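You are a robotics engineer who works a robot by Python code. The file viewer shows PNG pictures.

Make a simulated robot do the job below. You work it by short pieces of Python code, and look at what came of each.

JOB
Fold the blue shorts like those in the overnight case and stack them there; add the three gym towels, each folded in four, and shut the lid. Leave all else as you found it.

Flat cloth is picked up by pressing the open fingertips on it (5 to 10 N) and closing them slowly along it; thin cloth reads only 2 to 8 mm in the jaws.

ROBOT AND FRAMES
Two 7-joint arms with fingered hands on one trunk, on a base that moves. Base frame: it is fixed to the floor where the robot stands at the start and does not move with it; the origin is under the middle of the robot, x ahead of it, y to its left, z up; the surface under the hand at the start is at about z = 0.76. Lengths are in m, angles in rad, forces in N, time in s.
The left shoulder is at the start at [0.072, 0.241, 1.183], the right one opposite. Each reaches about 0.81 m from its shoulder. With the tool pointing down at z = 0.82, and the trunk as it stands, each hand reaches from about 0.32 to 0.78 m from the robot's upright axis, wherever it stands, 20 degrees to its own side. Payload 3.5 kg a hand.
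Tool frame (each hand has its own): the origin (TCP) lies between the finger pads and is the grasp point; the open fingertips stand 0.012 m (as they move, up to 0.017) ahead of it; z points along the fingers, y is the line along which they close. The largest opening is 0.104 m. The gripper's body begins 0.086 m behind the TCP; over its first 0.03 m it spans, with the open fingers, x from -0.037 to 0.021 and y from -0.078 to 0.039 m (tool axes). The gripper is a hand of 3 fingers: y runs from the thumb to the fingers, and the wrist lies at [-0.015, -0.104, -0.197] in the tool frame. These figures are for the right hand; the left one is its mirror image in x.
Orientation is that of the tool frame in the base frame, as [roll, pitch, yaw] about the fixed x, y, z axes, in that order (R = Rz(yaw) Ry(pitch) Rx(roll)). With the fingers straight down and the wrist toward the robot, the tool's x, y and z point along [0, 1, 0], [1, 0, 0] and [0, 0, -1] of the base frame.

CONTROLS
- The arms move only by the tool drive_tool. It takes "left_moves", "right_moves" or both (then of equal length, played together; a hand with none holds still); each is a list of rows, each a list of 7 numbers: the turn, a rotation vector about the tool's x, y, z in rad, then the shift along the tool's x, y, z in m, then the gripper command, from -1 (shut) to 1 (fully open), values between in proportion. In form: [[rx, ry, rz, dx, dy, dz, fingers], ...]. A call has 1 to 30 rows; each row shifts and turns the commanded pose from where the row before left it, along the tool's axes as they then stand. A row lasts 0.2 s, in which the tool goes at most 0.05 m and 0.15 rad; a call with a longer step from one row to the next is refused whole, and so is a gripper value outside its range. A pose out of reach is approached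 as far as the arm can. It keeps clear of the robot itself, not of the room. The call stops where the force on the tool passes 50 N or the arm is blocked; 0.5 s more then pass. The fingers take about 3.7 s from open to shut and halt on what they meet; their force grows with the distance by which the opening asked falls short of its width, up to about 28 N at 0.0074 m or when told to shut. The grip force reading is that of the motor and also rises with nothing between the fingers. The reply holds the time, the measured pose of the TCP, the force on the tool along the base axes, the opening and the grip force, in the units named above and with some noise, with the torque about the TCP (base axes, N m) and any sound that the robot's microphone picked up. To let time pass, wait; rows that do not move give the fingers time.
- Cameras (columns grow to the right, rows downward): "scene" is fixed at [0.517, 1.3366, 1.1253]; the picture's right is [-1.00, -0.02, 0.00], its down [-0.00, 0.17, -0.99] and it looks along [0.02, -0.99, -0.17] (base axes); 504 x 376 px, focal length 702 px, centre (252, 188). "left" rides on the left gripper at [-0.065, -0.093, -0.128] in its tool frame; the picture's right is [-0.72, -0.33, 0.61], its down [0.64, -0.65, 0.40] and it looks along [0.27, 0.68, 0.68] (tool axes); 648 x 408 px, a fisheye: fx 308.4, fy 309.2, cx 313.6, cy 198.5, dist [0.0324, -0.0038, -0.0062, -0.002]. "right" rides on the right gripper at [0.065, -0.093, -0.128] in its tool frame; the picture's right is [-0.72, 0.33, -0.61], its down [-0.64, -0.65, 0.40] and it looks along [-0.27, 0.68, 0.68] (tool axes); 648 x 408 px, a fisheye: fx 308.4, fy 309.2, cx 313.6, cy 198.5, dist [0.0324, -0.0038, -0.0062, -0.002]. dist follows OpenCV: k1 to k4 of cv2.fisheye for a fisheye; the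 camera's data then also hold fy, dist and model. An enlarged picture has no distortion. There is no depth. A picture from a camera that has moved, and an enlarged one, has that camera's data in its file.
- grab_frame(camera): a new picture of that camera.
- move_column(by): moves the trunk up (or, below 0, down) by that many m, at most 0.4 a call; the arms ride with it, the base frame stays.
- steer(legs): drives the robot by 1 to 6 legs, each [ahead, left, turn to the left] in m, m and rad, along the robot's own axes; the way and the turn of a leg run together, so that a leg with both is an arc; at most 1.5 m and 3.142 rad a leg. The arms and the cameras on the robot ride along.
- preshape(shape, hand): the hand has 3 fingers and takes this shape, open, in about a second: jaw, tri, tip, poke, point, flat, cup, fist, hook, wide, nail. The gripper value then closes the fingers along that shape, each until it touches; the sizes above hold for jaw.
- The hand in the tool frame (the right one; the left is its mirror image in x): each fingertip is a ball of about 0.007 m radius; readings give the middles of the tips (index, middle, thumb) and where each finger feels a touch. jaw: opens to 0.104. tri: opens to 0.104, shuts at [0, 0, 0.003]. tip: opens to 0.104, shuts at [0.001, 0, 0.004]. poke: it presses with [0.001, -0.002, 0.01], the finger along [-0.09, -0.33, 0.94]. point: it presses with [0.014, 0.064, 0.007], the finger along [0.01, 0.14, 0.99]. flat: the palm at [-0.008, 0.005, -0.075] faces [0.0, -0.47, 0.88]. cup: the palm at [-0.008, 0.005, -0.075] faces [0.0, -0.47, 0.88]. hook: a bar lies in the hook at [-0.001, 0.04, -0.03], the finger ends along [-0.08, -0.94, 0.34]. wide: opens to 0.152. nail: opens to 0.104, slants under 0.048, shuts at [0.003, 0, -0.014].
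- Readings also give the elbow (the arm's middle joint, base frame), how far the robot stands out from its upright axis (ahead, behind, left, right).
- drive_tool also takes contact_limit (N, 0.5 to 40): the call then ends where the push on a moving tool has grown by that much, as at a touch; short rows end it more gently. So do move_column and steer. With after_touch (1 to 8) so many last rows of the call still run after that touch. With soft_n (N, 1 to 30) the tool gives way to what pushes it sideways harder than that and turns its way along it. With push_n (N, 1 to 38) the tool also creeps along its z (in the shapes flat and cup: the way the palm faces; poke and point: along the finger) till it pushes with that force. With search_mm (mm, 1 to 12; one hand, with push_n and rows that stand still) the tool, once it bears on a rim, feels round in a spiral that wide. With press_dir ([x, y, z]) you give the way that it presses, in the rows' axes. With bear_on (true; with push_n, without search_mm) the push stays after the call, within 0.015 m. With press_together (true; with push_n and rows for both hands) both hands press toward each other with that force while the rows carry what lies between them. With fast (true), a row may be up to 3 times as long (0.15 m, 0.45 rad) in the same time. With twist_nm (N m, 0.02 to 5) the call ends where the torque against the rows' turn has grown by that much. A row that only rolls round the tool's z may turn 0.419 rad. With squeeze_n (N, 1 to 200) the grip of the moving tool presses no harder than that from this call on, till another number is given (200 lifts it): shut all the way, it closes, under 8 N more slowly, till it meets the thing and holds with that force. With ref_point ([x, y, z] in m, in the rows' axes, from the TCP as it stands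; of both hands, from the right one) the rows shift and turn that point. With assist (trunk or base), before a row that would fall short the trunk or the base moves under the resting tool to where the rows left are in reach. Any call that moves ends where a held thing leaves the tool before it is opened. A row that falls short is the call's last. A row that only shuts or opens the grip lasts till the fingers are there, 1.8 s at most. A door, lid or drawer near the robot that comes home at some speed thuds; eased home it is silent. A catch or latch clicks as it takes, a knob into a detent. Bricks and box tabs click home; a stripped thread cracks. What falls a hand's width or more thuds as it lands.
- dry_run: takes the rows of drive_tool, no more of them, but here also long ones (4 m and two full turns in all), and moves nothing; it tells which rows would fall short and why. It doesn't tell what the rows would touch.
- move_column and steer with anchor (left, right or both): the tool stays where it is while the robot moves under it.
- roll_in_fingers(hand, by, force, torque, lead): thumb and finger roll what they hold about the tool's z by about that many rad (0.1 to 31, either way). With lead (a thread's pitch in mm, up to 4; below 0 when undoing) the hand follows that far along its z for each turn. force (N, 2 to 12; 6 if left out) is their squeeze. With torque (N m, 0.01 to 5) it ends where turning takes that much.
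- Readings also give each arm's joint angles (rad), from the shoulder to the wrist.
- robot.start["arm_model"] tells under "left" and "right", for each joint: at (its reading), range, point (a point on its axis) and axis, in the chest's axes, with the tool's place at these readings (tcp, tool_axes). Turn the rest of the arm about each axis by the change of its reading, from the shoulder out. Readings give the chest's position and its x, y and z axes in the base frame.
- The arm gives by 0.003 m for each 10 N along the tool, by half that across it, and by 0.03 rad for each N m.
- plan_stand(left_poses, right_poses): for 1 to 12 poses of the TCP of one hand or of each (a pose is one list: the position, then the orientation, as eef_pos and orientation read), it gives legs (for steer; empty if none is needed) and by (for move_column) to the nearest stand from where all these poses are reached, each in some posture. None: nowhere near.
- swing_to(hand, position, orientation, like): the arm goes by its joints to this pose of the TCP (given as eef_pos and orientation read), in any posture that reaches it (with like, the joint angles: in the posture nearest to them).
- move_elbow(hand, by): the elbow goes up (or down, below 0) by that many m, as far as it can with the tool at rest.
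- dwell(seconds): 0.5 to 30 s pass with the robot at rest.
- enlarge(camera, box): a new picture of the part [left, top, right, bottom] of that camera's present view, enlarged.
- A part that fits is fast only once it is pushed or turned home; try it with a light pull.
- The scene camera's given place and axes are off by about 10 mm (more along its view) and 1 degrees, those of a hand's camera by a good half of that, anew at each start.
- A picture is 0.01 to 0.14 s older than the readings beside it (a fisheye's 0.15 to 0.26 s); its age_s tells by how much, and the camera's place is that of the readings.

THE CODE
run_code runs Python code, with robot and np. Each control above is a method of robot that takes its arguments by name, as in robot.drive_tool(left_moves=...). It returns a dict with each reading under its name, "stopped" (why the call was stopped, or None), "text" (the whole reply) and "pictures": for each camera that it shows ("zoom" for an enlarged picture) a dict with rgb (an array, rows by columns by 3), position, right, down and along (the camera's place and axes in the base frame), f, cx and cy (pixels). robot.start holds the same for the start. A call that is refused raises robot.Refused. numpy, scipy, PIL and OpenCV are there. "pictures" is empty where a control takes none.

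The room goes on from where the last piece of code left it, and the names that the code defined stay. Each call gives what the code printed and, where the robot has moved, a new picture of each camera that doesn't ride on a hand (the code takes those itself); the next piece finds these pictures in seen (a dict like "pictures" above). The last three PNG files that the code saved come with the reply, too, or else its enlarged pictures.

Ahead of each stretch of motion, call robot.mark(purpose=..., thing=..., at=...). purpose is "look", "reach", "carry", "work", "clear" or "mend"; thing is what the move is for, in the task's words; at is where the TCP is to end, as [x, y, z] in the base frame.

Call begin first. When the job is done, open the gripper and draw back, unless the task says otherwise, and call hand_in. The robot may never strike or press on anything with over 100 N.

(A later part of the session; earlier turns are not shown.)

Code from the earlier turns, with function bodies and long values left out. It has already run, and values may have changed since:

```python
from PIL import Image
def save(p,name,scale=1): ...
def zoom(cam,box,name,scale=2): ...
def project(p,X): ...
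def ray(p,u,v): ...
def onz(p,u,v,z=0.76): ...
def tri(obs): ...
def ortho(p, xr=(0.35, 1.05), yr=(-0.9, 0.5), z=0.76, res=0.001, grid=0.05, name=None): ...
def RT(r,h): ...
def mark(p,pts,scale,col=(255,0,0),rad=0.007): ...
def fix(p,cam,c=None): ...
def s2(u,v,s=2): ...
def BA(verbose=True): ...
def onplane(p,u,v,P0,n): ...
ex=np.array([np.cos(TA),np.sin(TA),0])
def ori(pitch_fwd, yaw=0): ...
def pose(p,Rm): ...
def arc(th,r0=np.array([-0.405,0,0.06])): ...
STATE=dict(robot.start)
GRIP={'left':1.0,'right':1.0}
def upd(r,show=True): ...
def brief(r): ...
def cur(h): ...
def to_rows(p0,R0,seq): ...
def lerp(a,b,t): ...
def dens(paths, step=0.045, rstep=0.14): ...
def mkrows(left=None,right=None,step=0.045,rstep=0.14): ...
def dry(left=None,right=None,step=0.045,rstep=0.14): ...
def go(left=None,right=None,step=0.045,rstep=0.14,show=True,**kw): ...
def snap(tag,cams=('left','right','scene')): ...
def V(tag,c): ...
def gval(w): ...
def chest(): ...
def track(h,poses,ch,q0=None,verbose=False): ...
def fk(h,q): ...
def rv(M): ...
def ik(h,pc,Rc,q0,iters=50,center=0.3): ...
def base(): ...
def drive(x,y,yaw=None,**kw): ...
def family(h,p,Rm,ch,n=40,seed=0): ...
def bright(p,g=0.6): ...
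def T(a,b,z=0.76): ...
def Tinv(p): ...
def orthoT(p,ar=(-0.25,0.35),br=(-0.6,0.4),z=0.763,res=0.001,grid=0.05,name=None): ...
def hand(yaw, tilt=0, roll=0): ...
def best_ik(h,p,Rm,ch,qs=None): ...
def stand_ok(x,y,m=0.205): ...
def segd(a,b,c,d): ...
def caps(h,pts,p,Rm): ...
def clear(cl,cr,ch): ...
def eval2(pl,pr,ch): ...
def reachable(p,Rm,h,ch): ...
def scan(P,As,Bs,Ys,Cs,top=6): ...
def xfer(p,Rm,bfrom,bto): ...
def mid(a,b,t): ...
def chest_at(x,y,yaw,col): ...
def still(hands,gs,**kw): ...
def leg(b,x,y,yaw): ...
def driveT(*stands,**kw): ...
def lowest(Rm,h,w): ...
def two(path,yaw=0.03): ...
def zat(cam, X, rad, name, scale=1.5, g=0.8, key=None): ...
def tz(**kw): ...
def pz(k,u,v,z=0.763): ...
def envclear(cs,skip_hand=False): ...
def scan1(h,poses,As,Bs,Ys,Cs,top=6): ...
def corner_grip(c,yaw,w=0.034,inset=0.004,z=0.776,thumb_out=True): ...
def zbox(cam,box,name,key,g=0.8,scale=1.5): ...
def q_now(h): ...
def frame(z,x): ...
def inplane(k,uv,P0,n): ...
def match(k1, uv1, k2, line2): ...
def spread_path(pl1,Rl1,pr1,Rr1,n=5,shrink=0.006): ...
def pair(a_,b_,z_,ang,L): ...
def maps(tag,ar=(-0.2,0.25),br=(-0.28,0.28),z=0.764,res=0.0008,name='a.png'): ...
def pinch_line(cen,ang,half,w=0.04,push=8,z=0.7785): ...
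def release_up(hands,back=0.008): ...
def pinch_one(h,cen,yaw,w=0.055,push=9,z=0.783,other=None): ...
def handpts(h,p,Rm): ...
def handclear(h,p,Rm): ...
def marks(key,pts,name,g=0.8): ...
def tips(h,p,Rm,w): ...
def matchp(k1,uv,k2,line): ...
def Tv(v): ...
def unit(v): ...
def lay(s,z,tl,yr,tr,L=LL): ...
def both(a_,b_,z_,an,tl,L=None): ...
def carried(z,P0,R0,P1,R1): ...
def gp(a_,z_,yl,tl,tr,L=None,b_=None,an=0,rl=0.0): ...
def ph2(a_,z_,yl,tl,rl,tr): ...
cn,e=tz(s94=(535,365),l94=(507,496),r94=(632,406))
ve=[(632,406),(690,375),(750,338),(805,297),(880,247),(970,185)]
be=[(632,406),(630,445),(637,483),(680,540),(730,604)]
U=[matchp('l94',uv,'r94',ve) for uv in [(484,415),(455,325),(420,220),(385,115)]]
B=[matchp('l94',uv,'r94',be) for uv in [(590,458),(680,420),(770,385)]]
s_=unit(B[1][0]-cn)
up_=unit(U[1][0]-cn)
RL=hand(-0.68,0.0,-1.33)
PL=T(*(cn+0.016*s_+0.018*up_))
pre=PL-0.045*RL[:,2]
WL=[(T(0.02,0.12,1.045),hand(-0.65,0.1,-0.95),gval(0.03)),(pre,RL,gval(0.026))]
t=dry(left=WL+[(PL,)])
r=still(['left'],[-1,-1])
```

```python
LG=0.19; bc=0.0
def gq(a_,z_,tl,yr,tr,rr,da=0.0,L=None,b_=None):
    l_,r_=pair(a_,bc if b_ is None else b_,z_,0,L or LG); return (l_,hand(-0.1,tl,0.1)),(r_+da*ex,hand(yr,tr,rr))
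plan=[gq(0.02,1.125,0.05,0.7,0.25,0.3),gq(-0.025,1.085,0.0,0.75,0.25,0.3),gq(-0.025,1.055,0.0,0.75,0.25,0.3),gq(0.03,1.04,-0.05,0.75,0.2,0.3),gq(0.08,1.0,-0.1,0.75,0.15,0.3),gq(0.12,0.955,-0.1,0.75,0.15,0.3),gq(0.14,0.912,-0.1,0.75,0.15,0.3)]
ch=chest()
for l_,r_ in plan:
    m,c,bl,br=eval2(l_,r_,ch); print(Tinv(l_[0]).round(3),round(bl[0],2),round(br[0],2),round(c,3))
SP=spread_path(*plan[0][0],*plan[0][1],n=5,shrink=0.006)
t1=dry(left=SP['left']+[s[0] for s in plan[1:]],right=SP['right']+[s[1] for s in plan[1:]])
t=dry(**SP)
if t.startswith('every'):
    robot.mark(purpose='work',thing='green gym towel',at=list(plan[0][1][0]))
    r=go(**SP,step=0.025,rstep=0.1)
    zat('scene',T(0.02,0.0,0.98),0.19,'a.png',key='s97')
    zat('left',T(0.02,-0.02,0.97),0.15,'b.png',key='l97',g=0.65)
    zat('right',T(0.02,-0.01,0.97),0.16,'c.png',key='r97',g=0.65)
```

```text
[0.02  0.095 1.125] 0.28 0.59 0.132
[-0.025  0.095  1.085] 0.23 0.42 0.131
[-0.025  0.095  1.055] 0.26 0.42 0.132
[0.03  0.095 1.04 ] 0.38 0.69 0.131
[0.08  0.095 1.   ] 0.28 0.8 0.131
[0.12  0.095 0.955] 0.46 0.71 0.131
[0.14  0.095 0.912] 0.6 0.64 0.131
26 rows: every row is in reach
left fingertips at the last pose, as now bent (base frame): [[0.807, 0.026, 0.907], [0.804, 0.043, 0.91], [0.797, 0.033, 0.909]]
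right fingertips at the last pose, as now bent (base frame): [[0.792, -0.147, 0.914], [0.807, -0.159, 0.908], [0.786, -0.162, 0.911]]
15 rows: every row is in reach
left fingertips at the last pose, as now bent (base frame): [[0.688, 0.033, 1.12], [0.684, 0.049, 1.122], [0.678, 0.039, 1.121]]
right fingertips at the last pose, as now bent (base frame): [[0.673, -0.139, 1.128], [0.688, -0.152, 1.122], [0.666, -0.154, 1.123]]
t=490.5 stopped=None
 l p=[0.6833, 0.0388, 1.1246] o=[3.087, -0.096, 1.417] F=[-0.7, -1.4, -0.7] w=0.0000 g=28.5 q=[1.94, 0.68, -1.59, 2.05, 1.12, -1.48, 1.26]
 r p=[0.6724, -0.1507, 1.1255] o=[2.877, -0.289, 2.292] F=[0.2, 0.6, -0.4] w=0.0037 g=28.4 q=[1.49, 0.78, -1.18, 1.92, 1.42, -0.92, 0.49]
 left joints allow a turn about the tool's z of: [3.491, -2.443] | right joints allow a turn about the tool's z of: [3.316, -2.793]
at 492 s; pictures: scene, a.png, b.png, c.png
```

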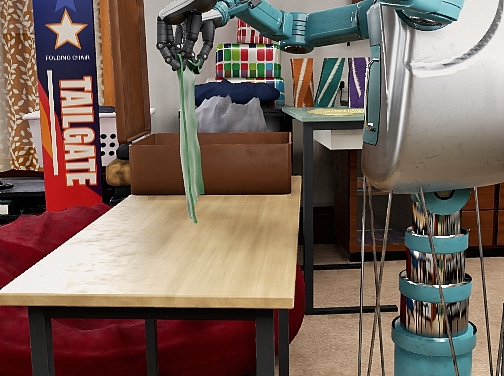

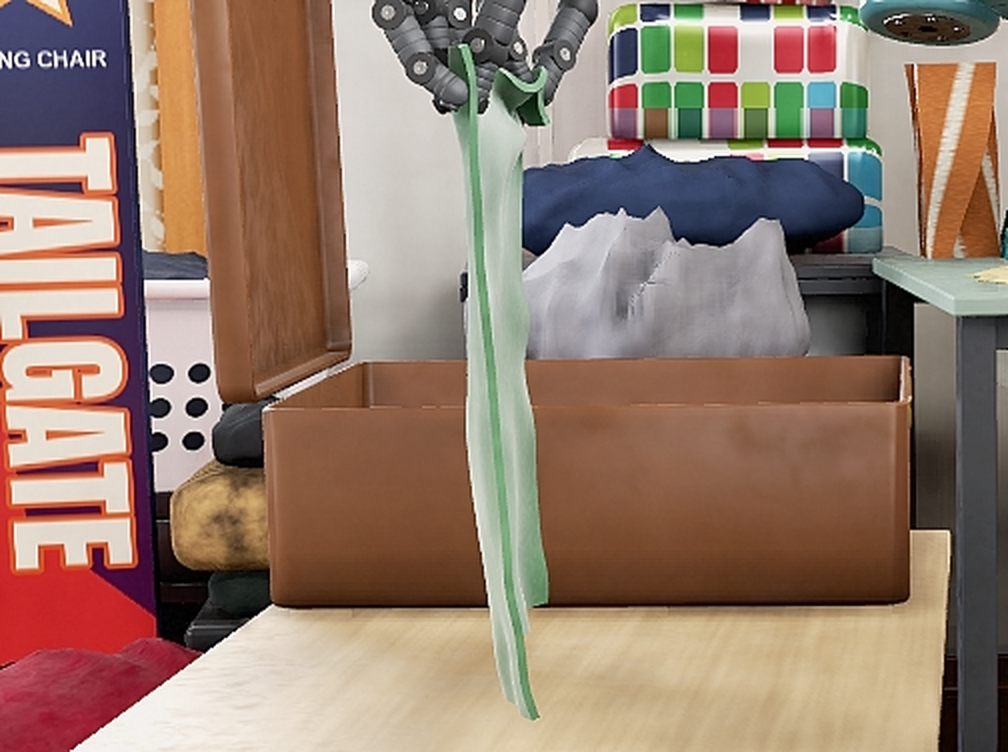

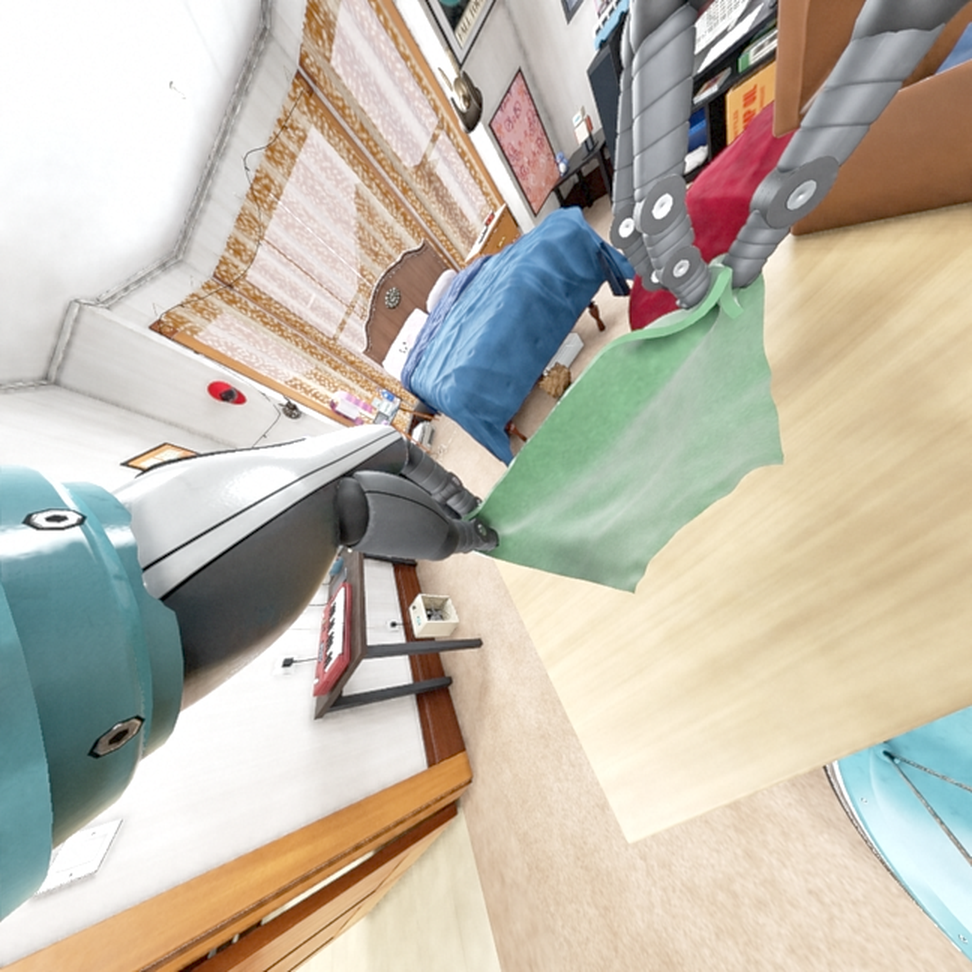

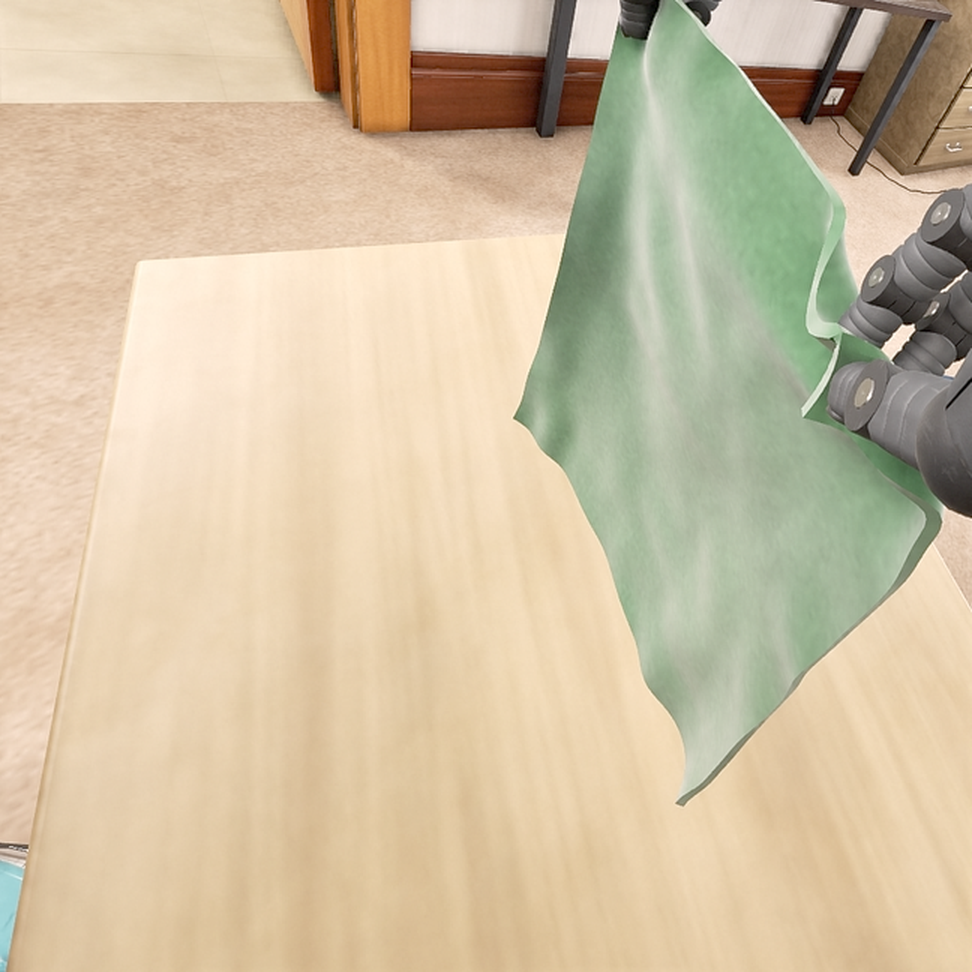

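```python
print(tz(l97=(635,591),r97=(515,417)),tz(l97=(783,462),r97=(681,804)))
LG=0.194
plan=[gq(-0.025,1.085,0.0,0.75,0.25,0.3),gq(-0.03,1.055,0.0,0.75,0.25,0.3),gq(0.025,1.04,-0.05,0.75,0.2,0.3),gq(0.075,1.0,-0.1,0.75,0.15,0.3),gq(0.112,0.955,-0.1,0.75,0.15,0.3),gq(0.13,0.91,-0.1,0.75,0.15,0.3)]
WL=[s[0] for s in plan]; WR=[s[1] for s in plan]
t=dry(left=WL,right=WR)
if t.startswith('every'):
    robot.mark(purpose='work',thing='green gym towel',at=list(WR[-1][0]))
    r=go(left=WL,right=WR,step=[0.022,0.015,0.02,0.022,0.022,0.018])
    snap(98); maps(98,ar=(-0.2,0.2),br=(-0.25,0.25),name='b.png')
    zat('scene',T(0.05,0.0,0.83),0.13,'a.png',key='s98')
    zat('right',T(0.04,-0.06,0.78),0.13,'c.png',key='r98',g=0.7)
```

```text
(array([-0.0051,  0.0879,  0.826 ]), 0.0016) (array([ 0.0144, -0.1468,  0.8344]), 0.0078)
11 rows: every row is in reach
left fingertips at the last pose, as now bent (base frame): [[0.797, 0.03, 0.905], [0.793, 0.046, 0.908], [0.786, 0.035, 0.907]]
right fingertips at the last pose, as now bent (base frame): [[0.78, -0.149, 0.911], [0.793, -0.162, 0.904], [0.772, -0.163, 0.908]]
t=497.0 stopped=None
 l p=[0.7908, 0.0345, 0.9102] o=[-3.04, -0.103, 1.398] F=[0.0, -3.6, 0.4] w=0.0000 g=28.4 q=[1.55, 0.43, -1.77, 1.35, 0.98, -1.05, 1.01]
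 r p=[0.7788, -0.159, 0.9096] o=[2.994, -0.299, 2.306] F=[0.6, 2.1, -0.3] w=0.0009 g=28.2 q=[1.22, 0.4, -1.26, 1.06, 1.66, -0.76, -0.31]
 left joints allow a turn about the tool's z of: [1.222, -1.222] | right joints allow a turn about the tool's z of: [2.094, -0.524]
at 498 s; pictures: scene, b.png, a.png, c.png
```

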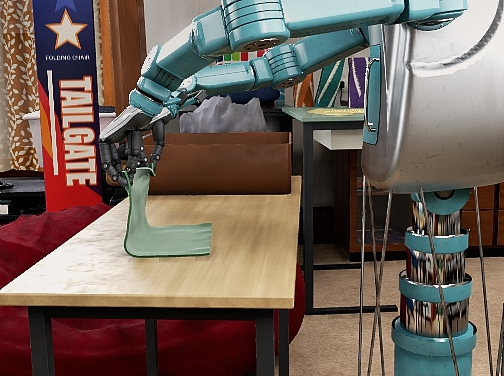

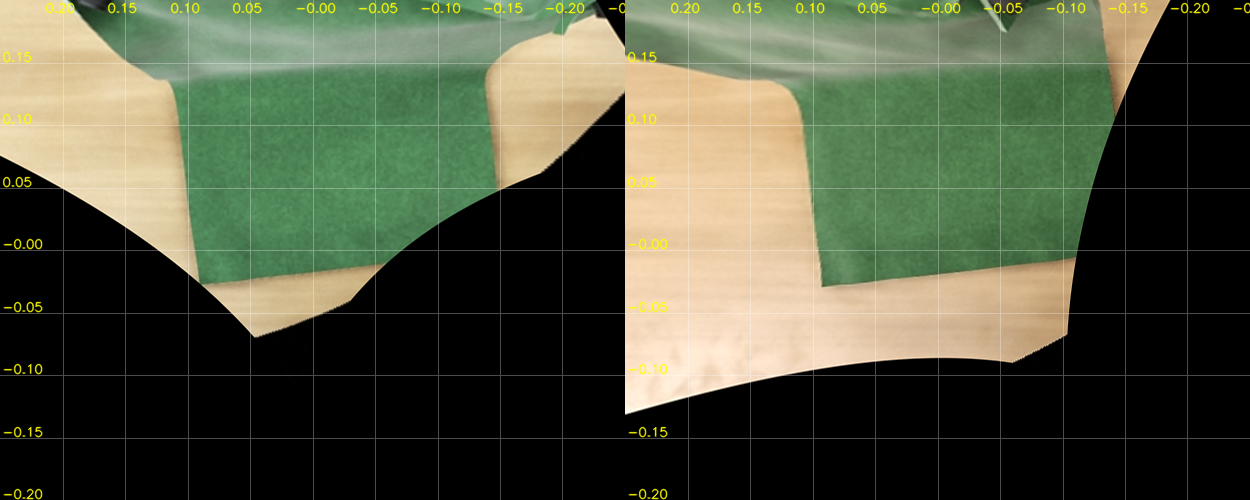

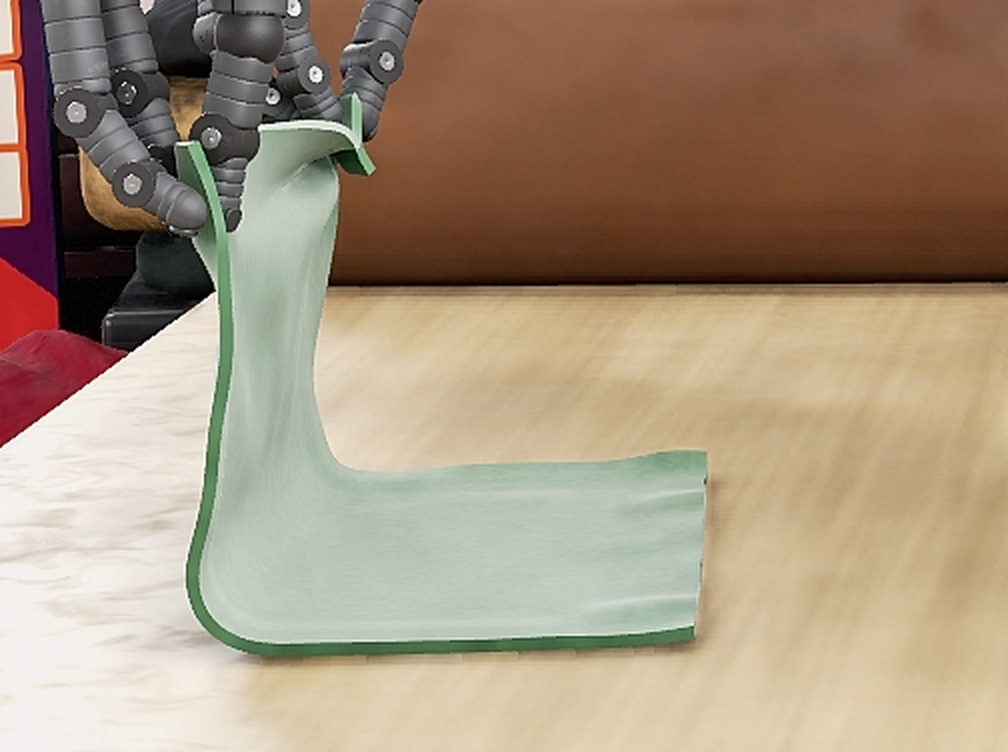

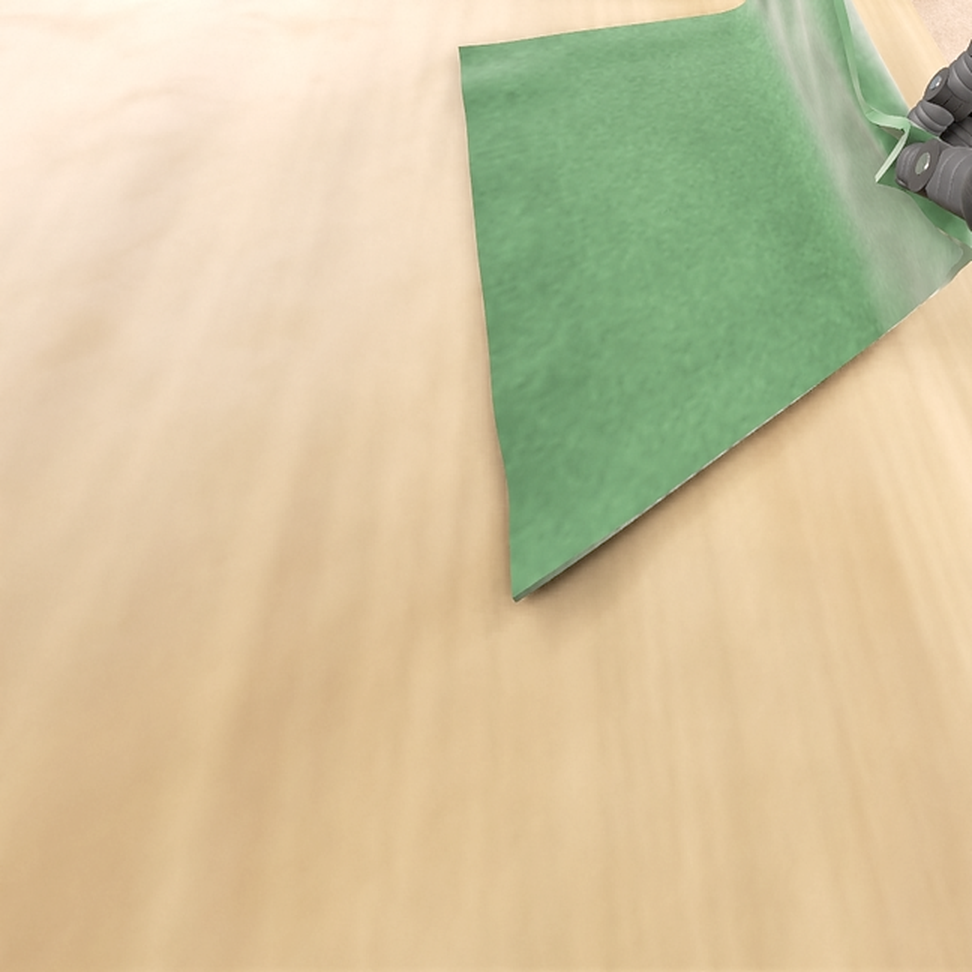

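```python
for h in ['left','right']:
    p,R=cur(h); print(h,Tinv(p),GRIP[h])
print(STATE.keys())
```

```text
left [0.1283 0.0967 0.9102] -1.0
right [ 0.1278 -0.0972  0.9096] -1.0
dict_keys(['stopped', 'text', 't', 'left_eef_pos', 'left_orientation', 'left_ft_force', 'left_torque', 'left_gripper_width', 'left_grasp_force', 'left_shape', 'left_fingertips', 'left_joint angles', 'left_elbow', 'right_eef_pos', 'right_orientation', 'right_ft_force', 'right_torque', 'right_gripper_width', 'right_grasp_force', 'right_shape', 'right_fingertips', 'right_joint angles', 'right_elbow', 'trunk travel left (down, up)', 'robot x, y, heading', 'stands out', 'chest position', 'chest axes', 'pictures', 'arm_model', 'cut short', "right joints allow a turn about the tool's z of", 'left_mean force', 'right_mean force', 'right_touch', "left joints allow a turn about the tool's z of", 'the right forearm leant on something, up to 17 N', 'the right forearm leant on something, up to 13 N', 'the right forearm leant on something, up to 9 N', 'stopped in row 3 (left hand)', 'moved under the tool (ahead, left, up)', 'left_touch', 'stopped in row 2 (left hand)', 'stopped in row 6 (left hand)'])
at 498 s; pictures: none, as the robot has not moved
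```

```python
snap(99)
zat('scene',T(0.07,0,0.82),0.16,'a.png',key='s99')
Image.fromarray(np.hstack([V(99,'left')['rgb'],V(99,'right')['rgb']])).resize((1944,612)).save('b.png')
maps(99,name='c.png')
print(STATE['left_ft_force'],STATE['right_ft_force'],STATE['left_gripper_width'],STATE['right_gripper_width'])
```

```text
[0.0, -3.6, 0.4] [0.6, 2.1, -0.3] 0.0 0.0009
at 498 s; pictures: a.png, b.png, c.png
```

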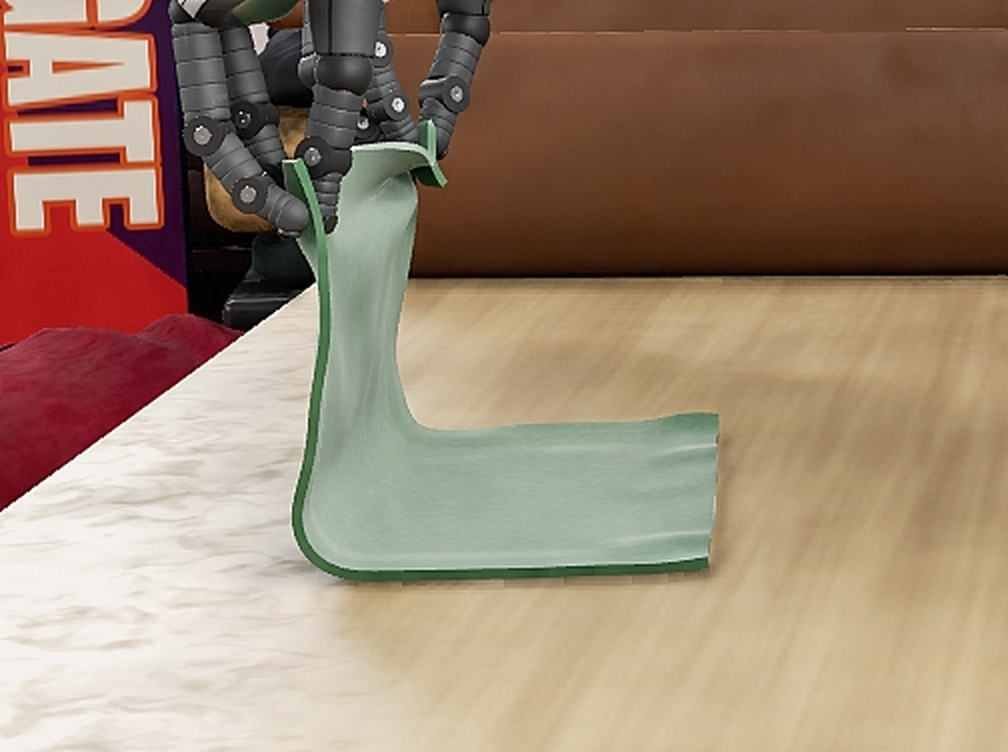

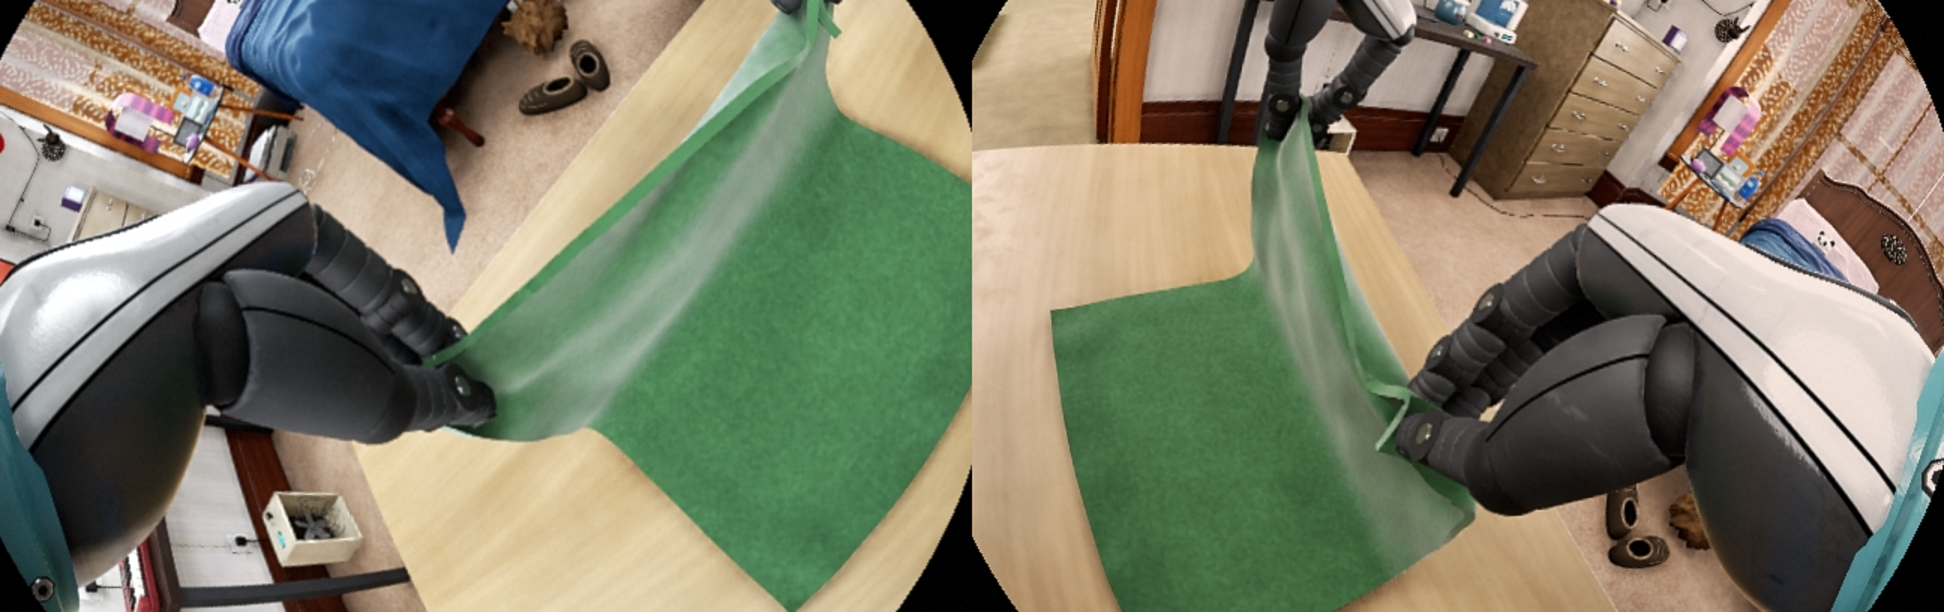

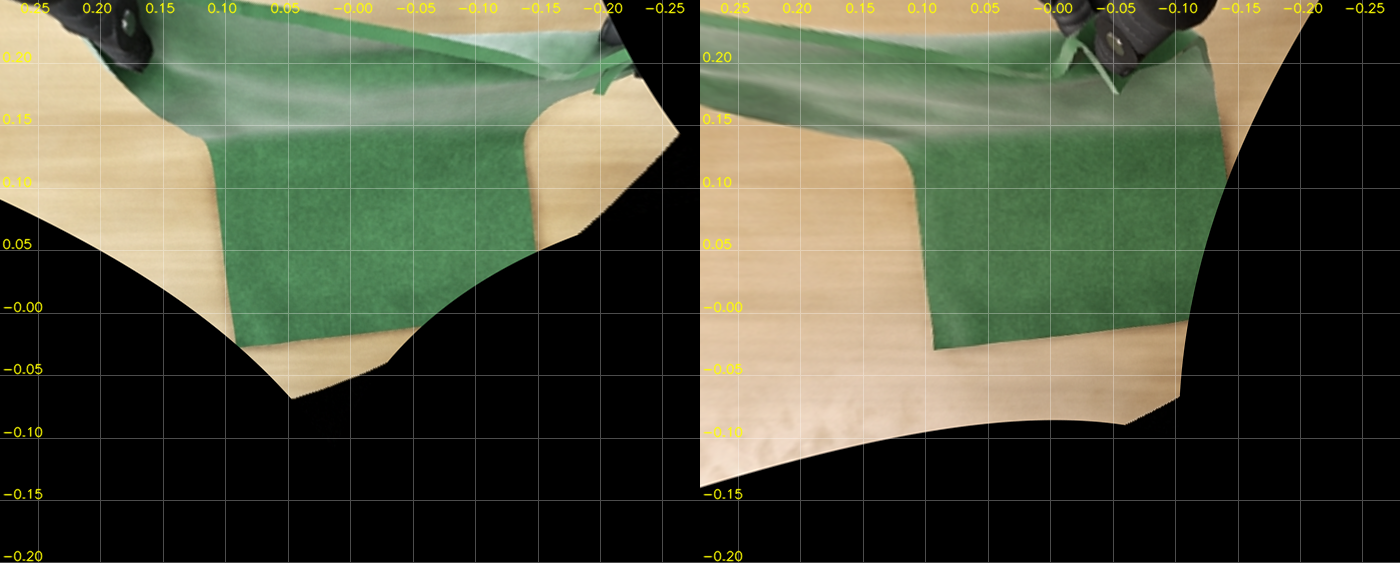

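```python
NL=np.array([-0.028,0.092]); angG=0.11
uG=np.array([np.cos(angG),np.sin(angG)]); vG=np.array([-np.sin(angG),np.cos(angG)])
def gp(s,z,f,tl,yr,tr,rr,L=0.187,ds=0.0,off=0.018):
    l=NL+s*uG-off*vG
    an=angG*f; vv=np.array([-np.sin(an),np.cos(an)])
    r=l-L*vv+ds*uG
    return (T(l[0],l[1],z),hand(-0.1+f*(0.1+angG),tl,0.1*(1-f)),-1),(T(r[0],r[1],z),hand(yr,tr,rr),-1)
W=[gp(0.12,0.886,0.5,0.1,0.85,0.2,0.25,L=0.189),gp(0.087,0.857,0.85,0.28,0.98,0.25,0.15),gp(0.053,0.824,1,0.45,1.08,0.3,0.05)]
Wend=gp(0.023,0.79,1,0.55,1.11,0.3,0.0)
dry(left=[w[0] for w in W+[Wend]],right=[w[1] for w in W+[Wend]],step=0.02)
for w in W+[Wend]: print(Tinv(w[0][0]),Tinv(w[1][0]))
```

```text
12 rows: every row is in reach
left fingertips at the last pose, as now bent (base frame): [[0.668, 0.018, 0.79], [0.661, 0.034, 0.787], [0.657, 0.022, 0.784]]
right fingertips at the last pose, as now bent (base frame): [[0.669, -0.157, 0.788], [0.683, -0.163, 0.789], [0.665, -0.172, 0.786]]
[0.0933 0.0873 0.886 ] [ 0.1036 -0.1014  0.886 ]
[0.0605 0.0837 0.857 ] [ 0.0779 -0.1025  0.857 ]
[0.0267 0.0799 0.824 ] [ 0.0472 -0.1059  0.824 ]
[-0.0032  0.0766  0.79  ] [ 0.0174 -0.1092  0.79  ]
at 498 s; pictures: scene
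```

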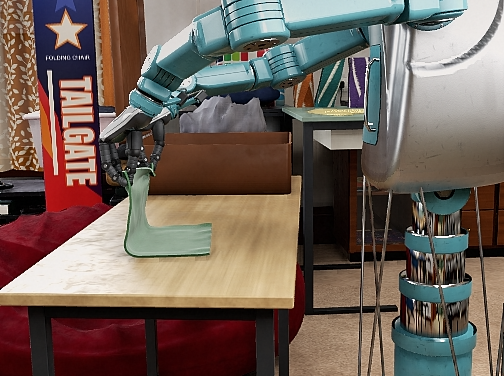

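```python
robot.mark(purpose='work',thing='green gym towel',at=list(Wend[0][0]))
go(left=[w[0] for w in W],right=[w[1] for w in W],step=0.02)
snap(100)
zat('scene',T(0.07,0,0.80),0.13,'a.png',key='s100')
Image.fromarray(np.hstack([V(100,'left')['rgb'],V(100,'right')['rgb']])).resize((1944,612)).save('b.png')
maps(100,name='c.png')
```

```text
t=500.0 stopped=None
 l p=[0.689, 0.0253, 0.8237] o=[2.688, -0.002, 1.622] F=[-1.2, -1.3, -0.6] w=0.0000 g=28.1 q=[1.16, 0.5, -1.94, 1.8, -0.18, -1.45, 1.99]
 r p=[0.6993, -0.1637, 0.8241] o=[2.838, -0.043, 2.598] F=[0.0, 0.4, 0.5] w=0.0007 g=28.8 q=[0.92, 0.57, -1.22, 1.36, 1.62, -0.52, -0.74]
 left joints allow a turn about the tool's z of: [6.109, -1.745] | right joints allow a turn about the tool's z of: [0.0, -1.222]
at 500 s; pictures: scene, a.png, b.png, c.png
```

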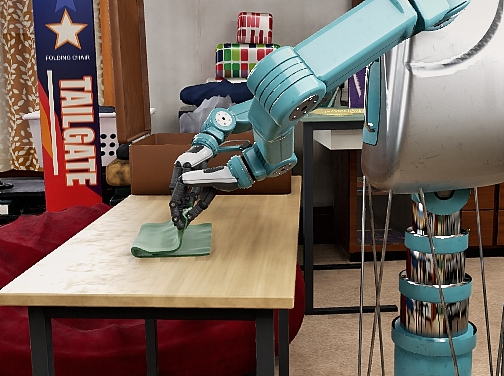

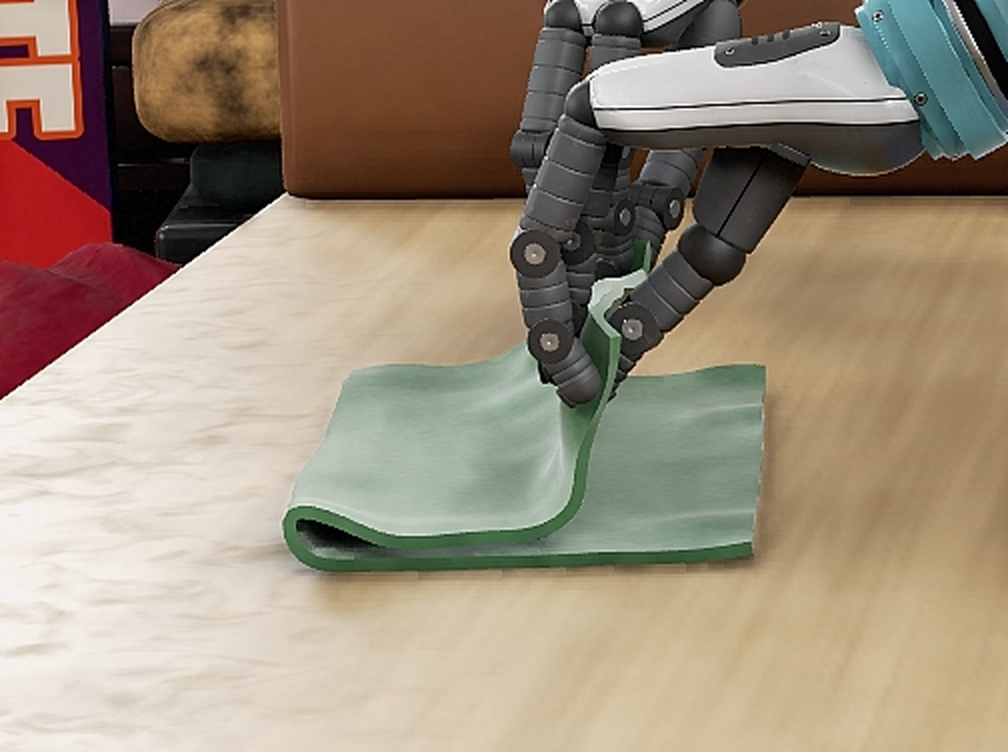

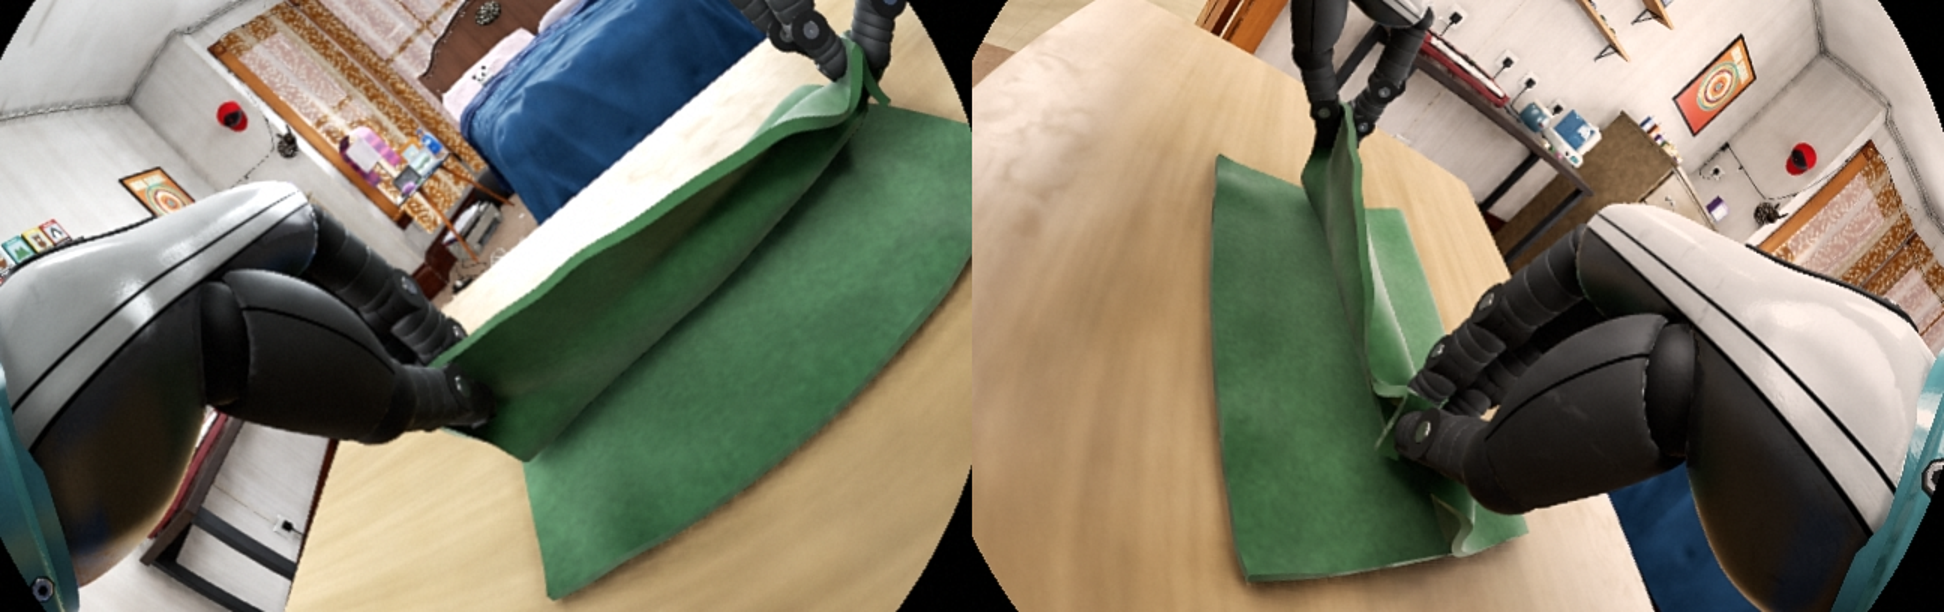

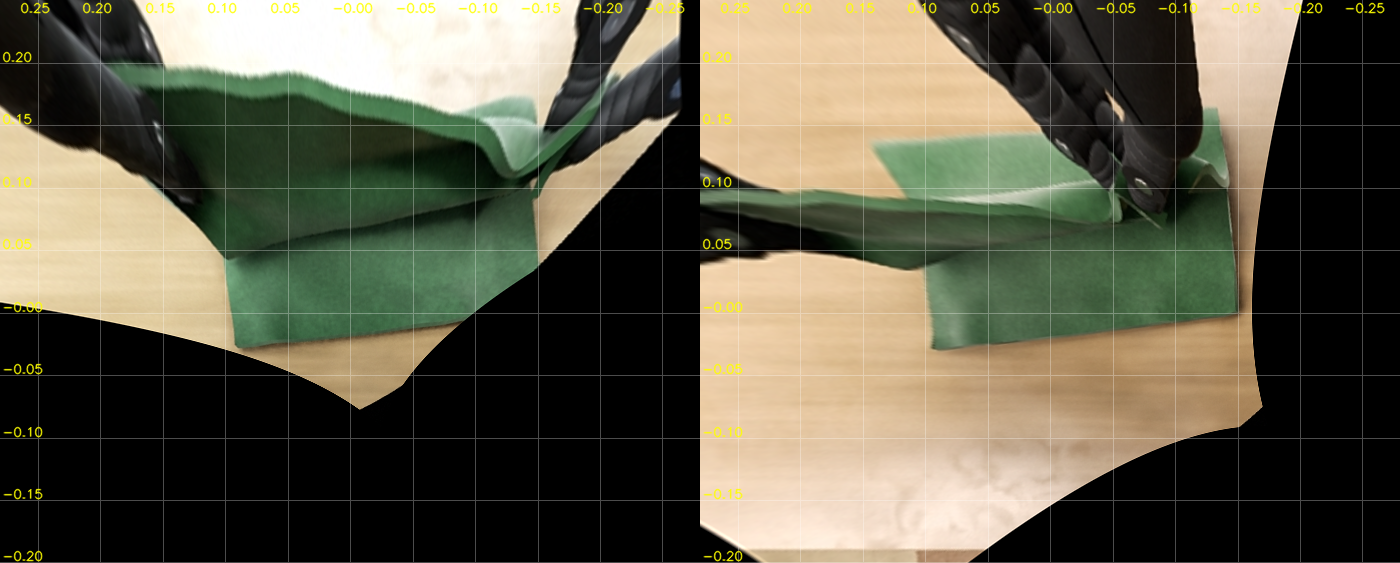

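```python
Wend=gp(0.022,0.789,1,0.55,1.11,0.3,0.0,L=0.188)
go(left=[Wend[0]],right=[Wend[1]],step=0.016)
snap(101)
zat('scene',T(0.07,0,0.80),0.13,'a.png',key='s101')
Image.fromarray(np.hstack([V(101,'left')['rgb'],V(101,'right')['rgb']])).resize((1944,612)).save('b.png')
maps(101,name='c.png')
```

```text
t=501.7 stopped=None
 l p=[0.6579, 0.0223, 0.7894] o=[2.599, 0.003, 1.621] F=[-2.0, -0.7, -0.9] w=0.0000 g=27.8 q=[1.03, 0.45, -2.0, 1.74, -0.38, -1.54, 2.09]
 r p=[0.6664, -0.1664, 0.7886] o=[2.843, 0.002, 2.628] F=[0.5, 0.0, 0.2] w=0.0007 g=28.3 q=[0.85, 0.61, -1.28, 1.42, 1.58, -0.42, -0.79]
 left joints allow a turn about the tool's z of: [1.92, -2.269] | right joints allow a turn about the tool's z of: [0.0, -2.269]
at 502 s; pictures: scene, a.png, b.png, c.png
```

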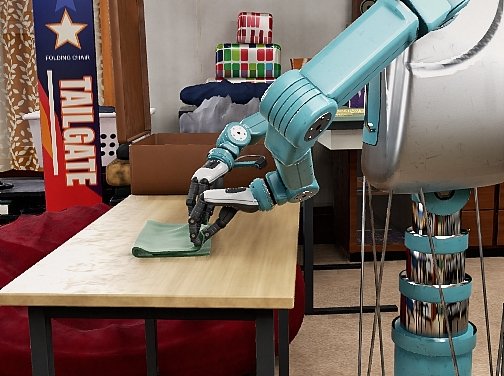

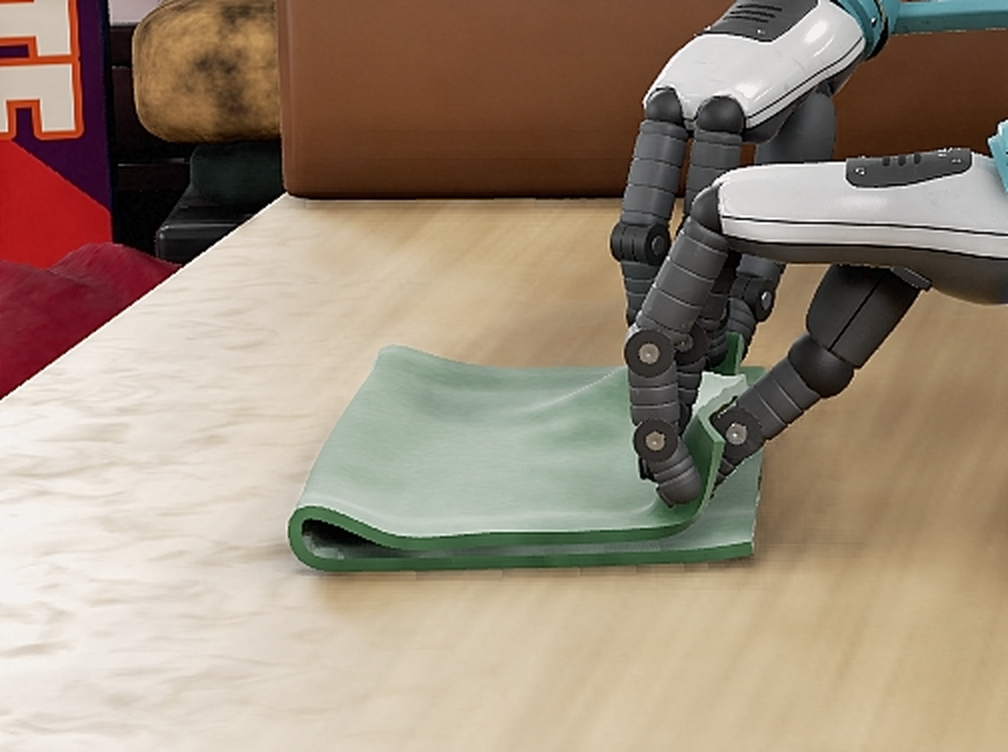

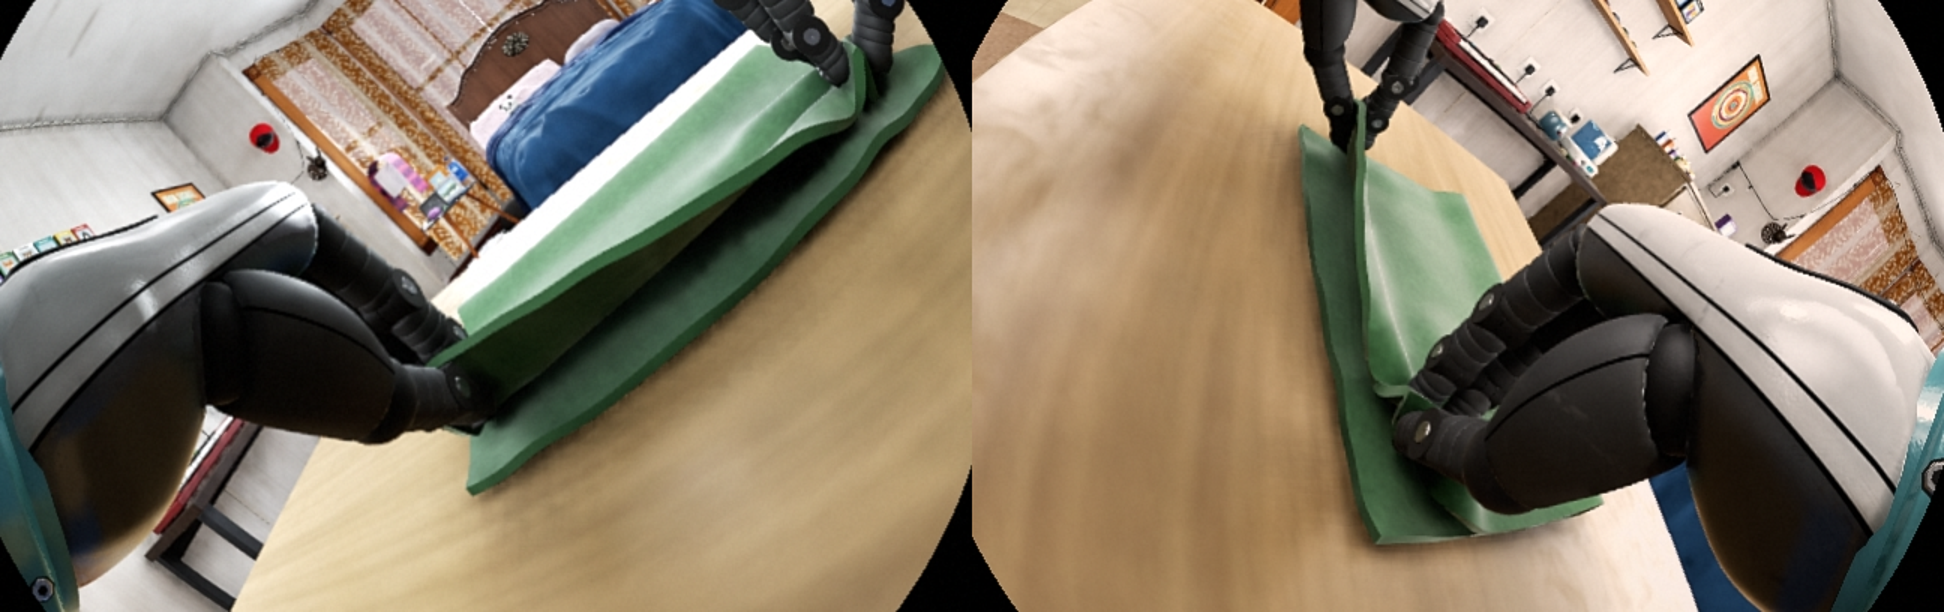

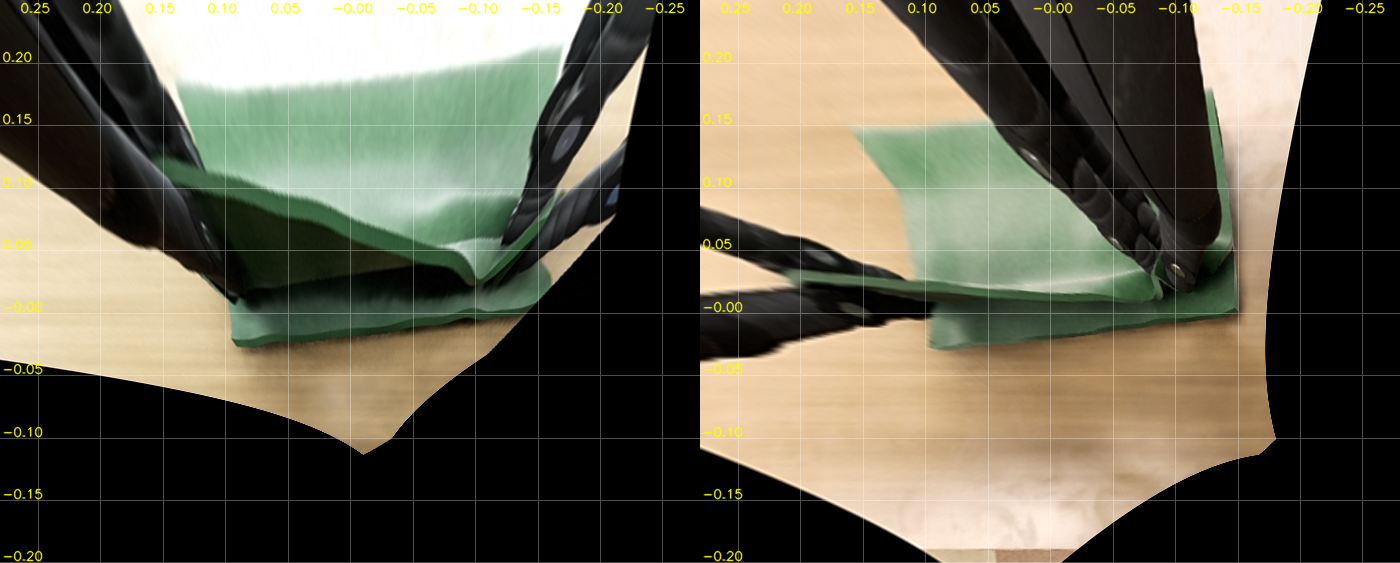

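```python
pr=cur('right')[0]
zat('right',pr,0.05,'a.png',key='r101',g=0.6)
zat('left',pr,0.05,'b.png',key='l101',g=0.6)
```

```text
at 502 s; pictures: a.png, b.png
```

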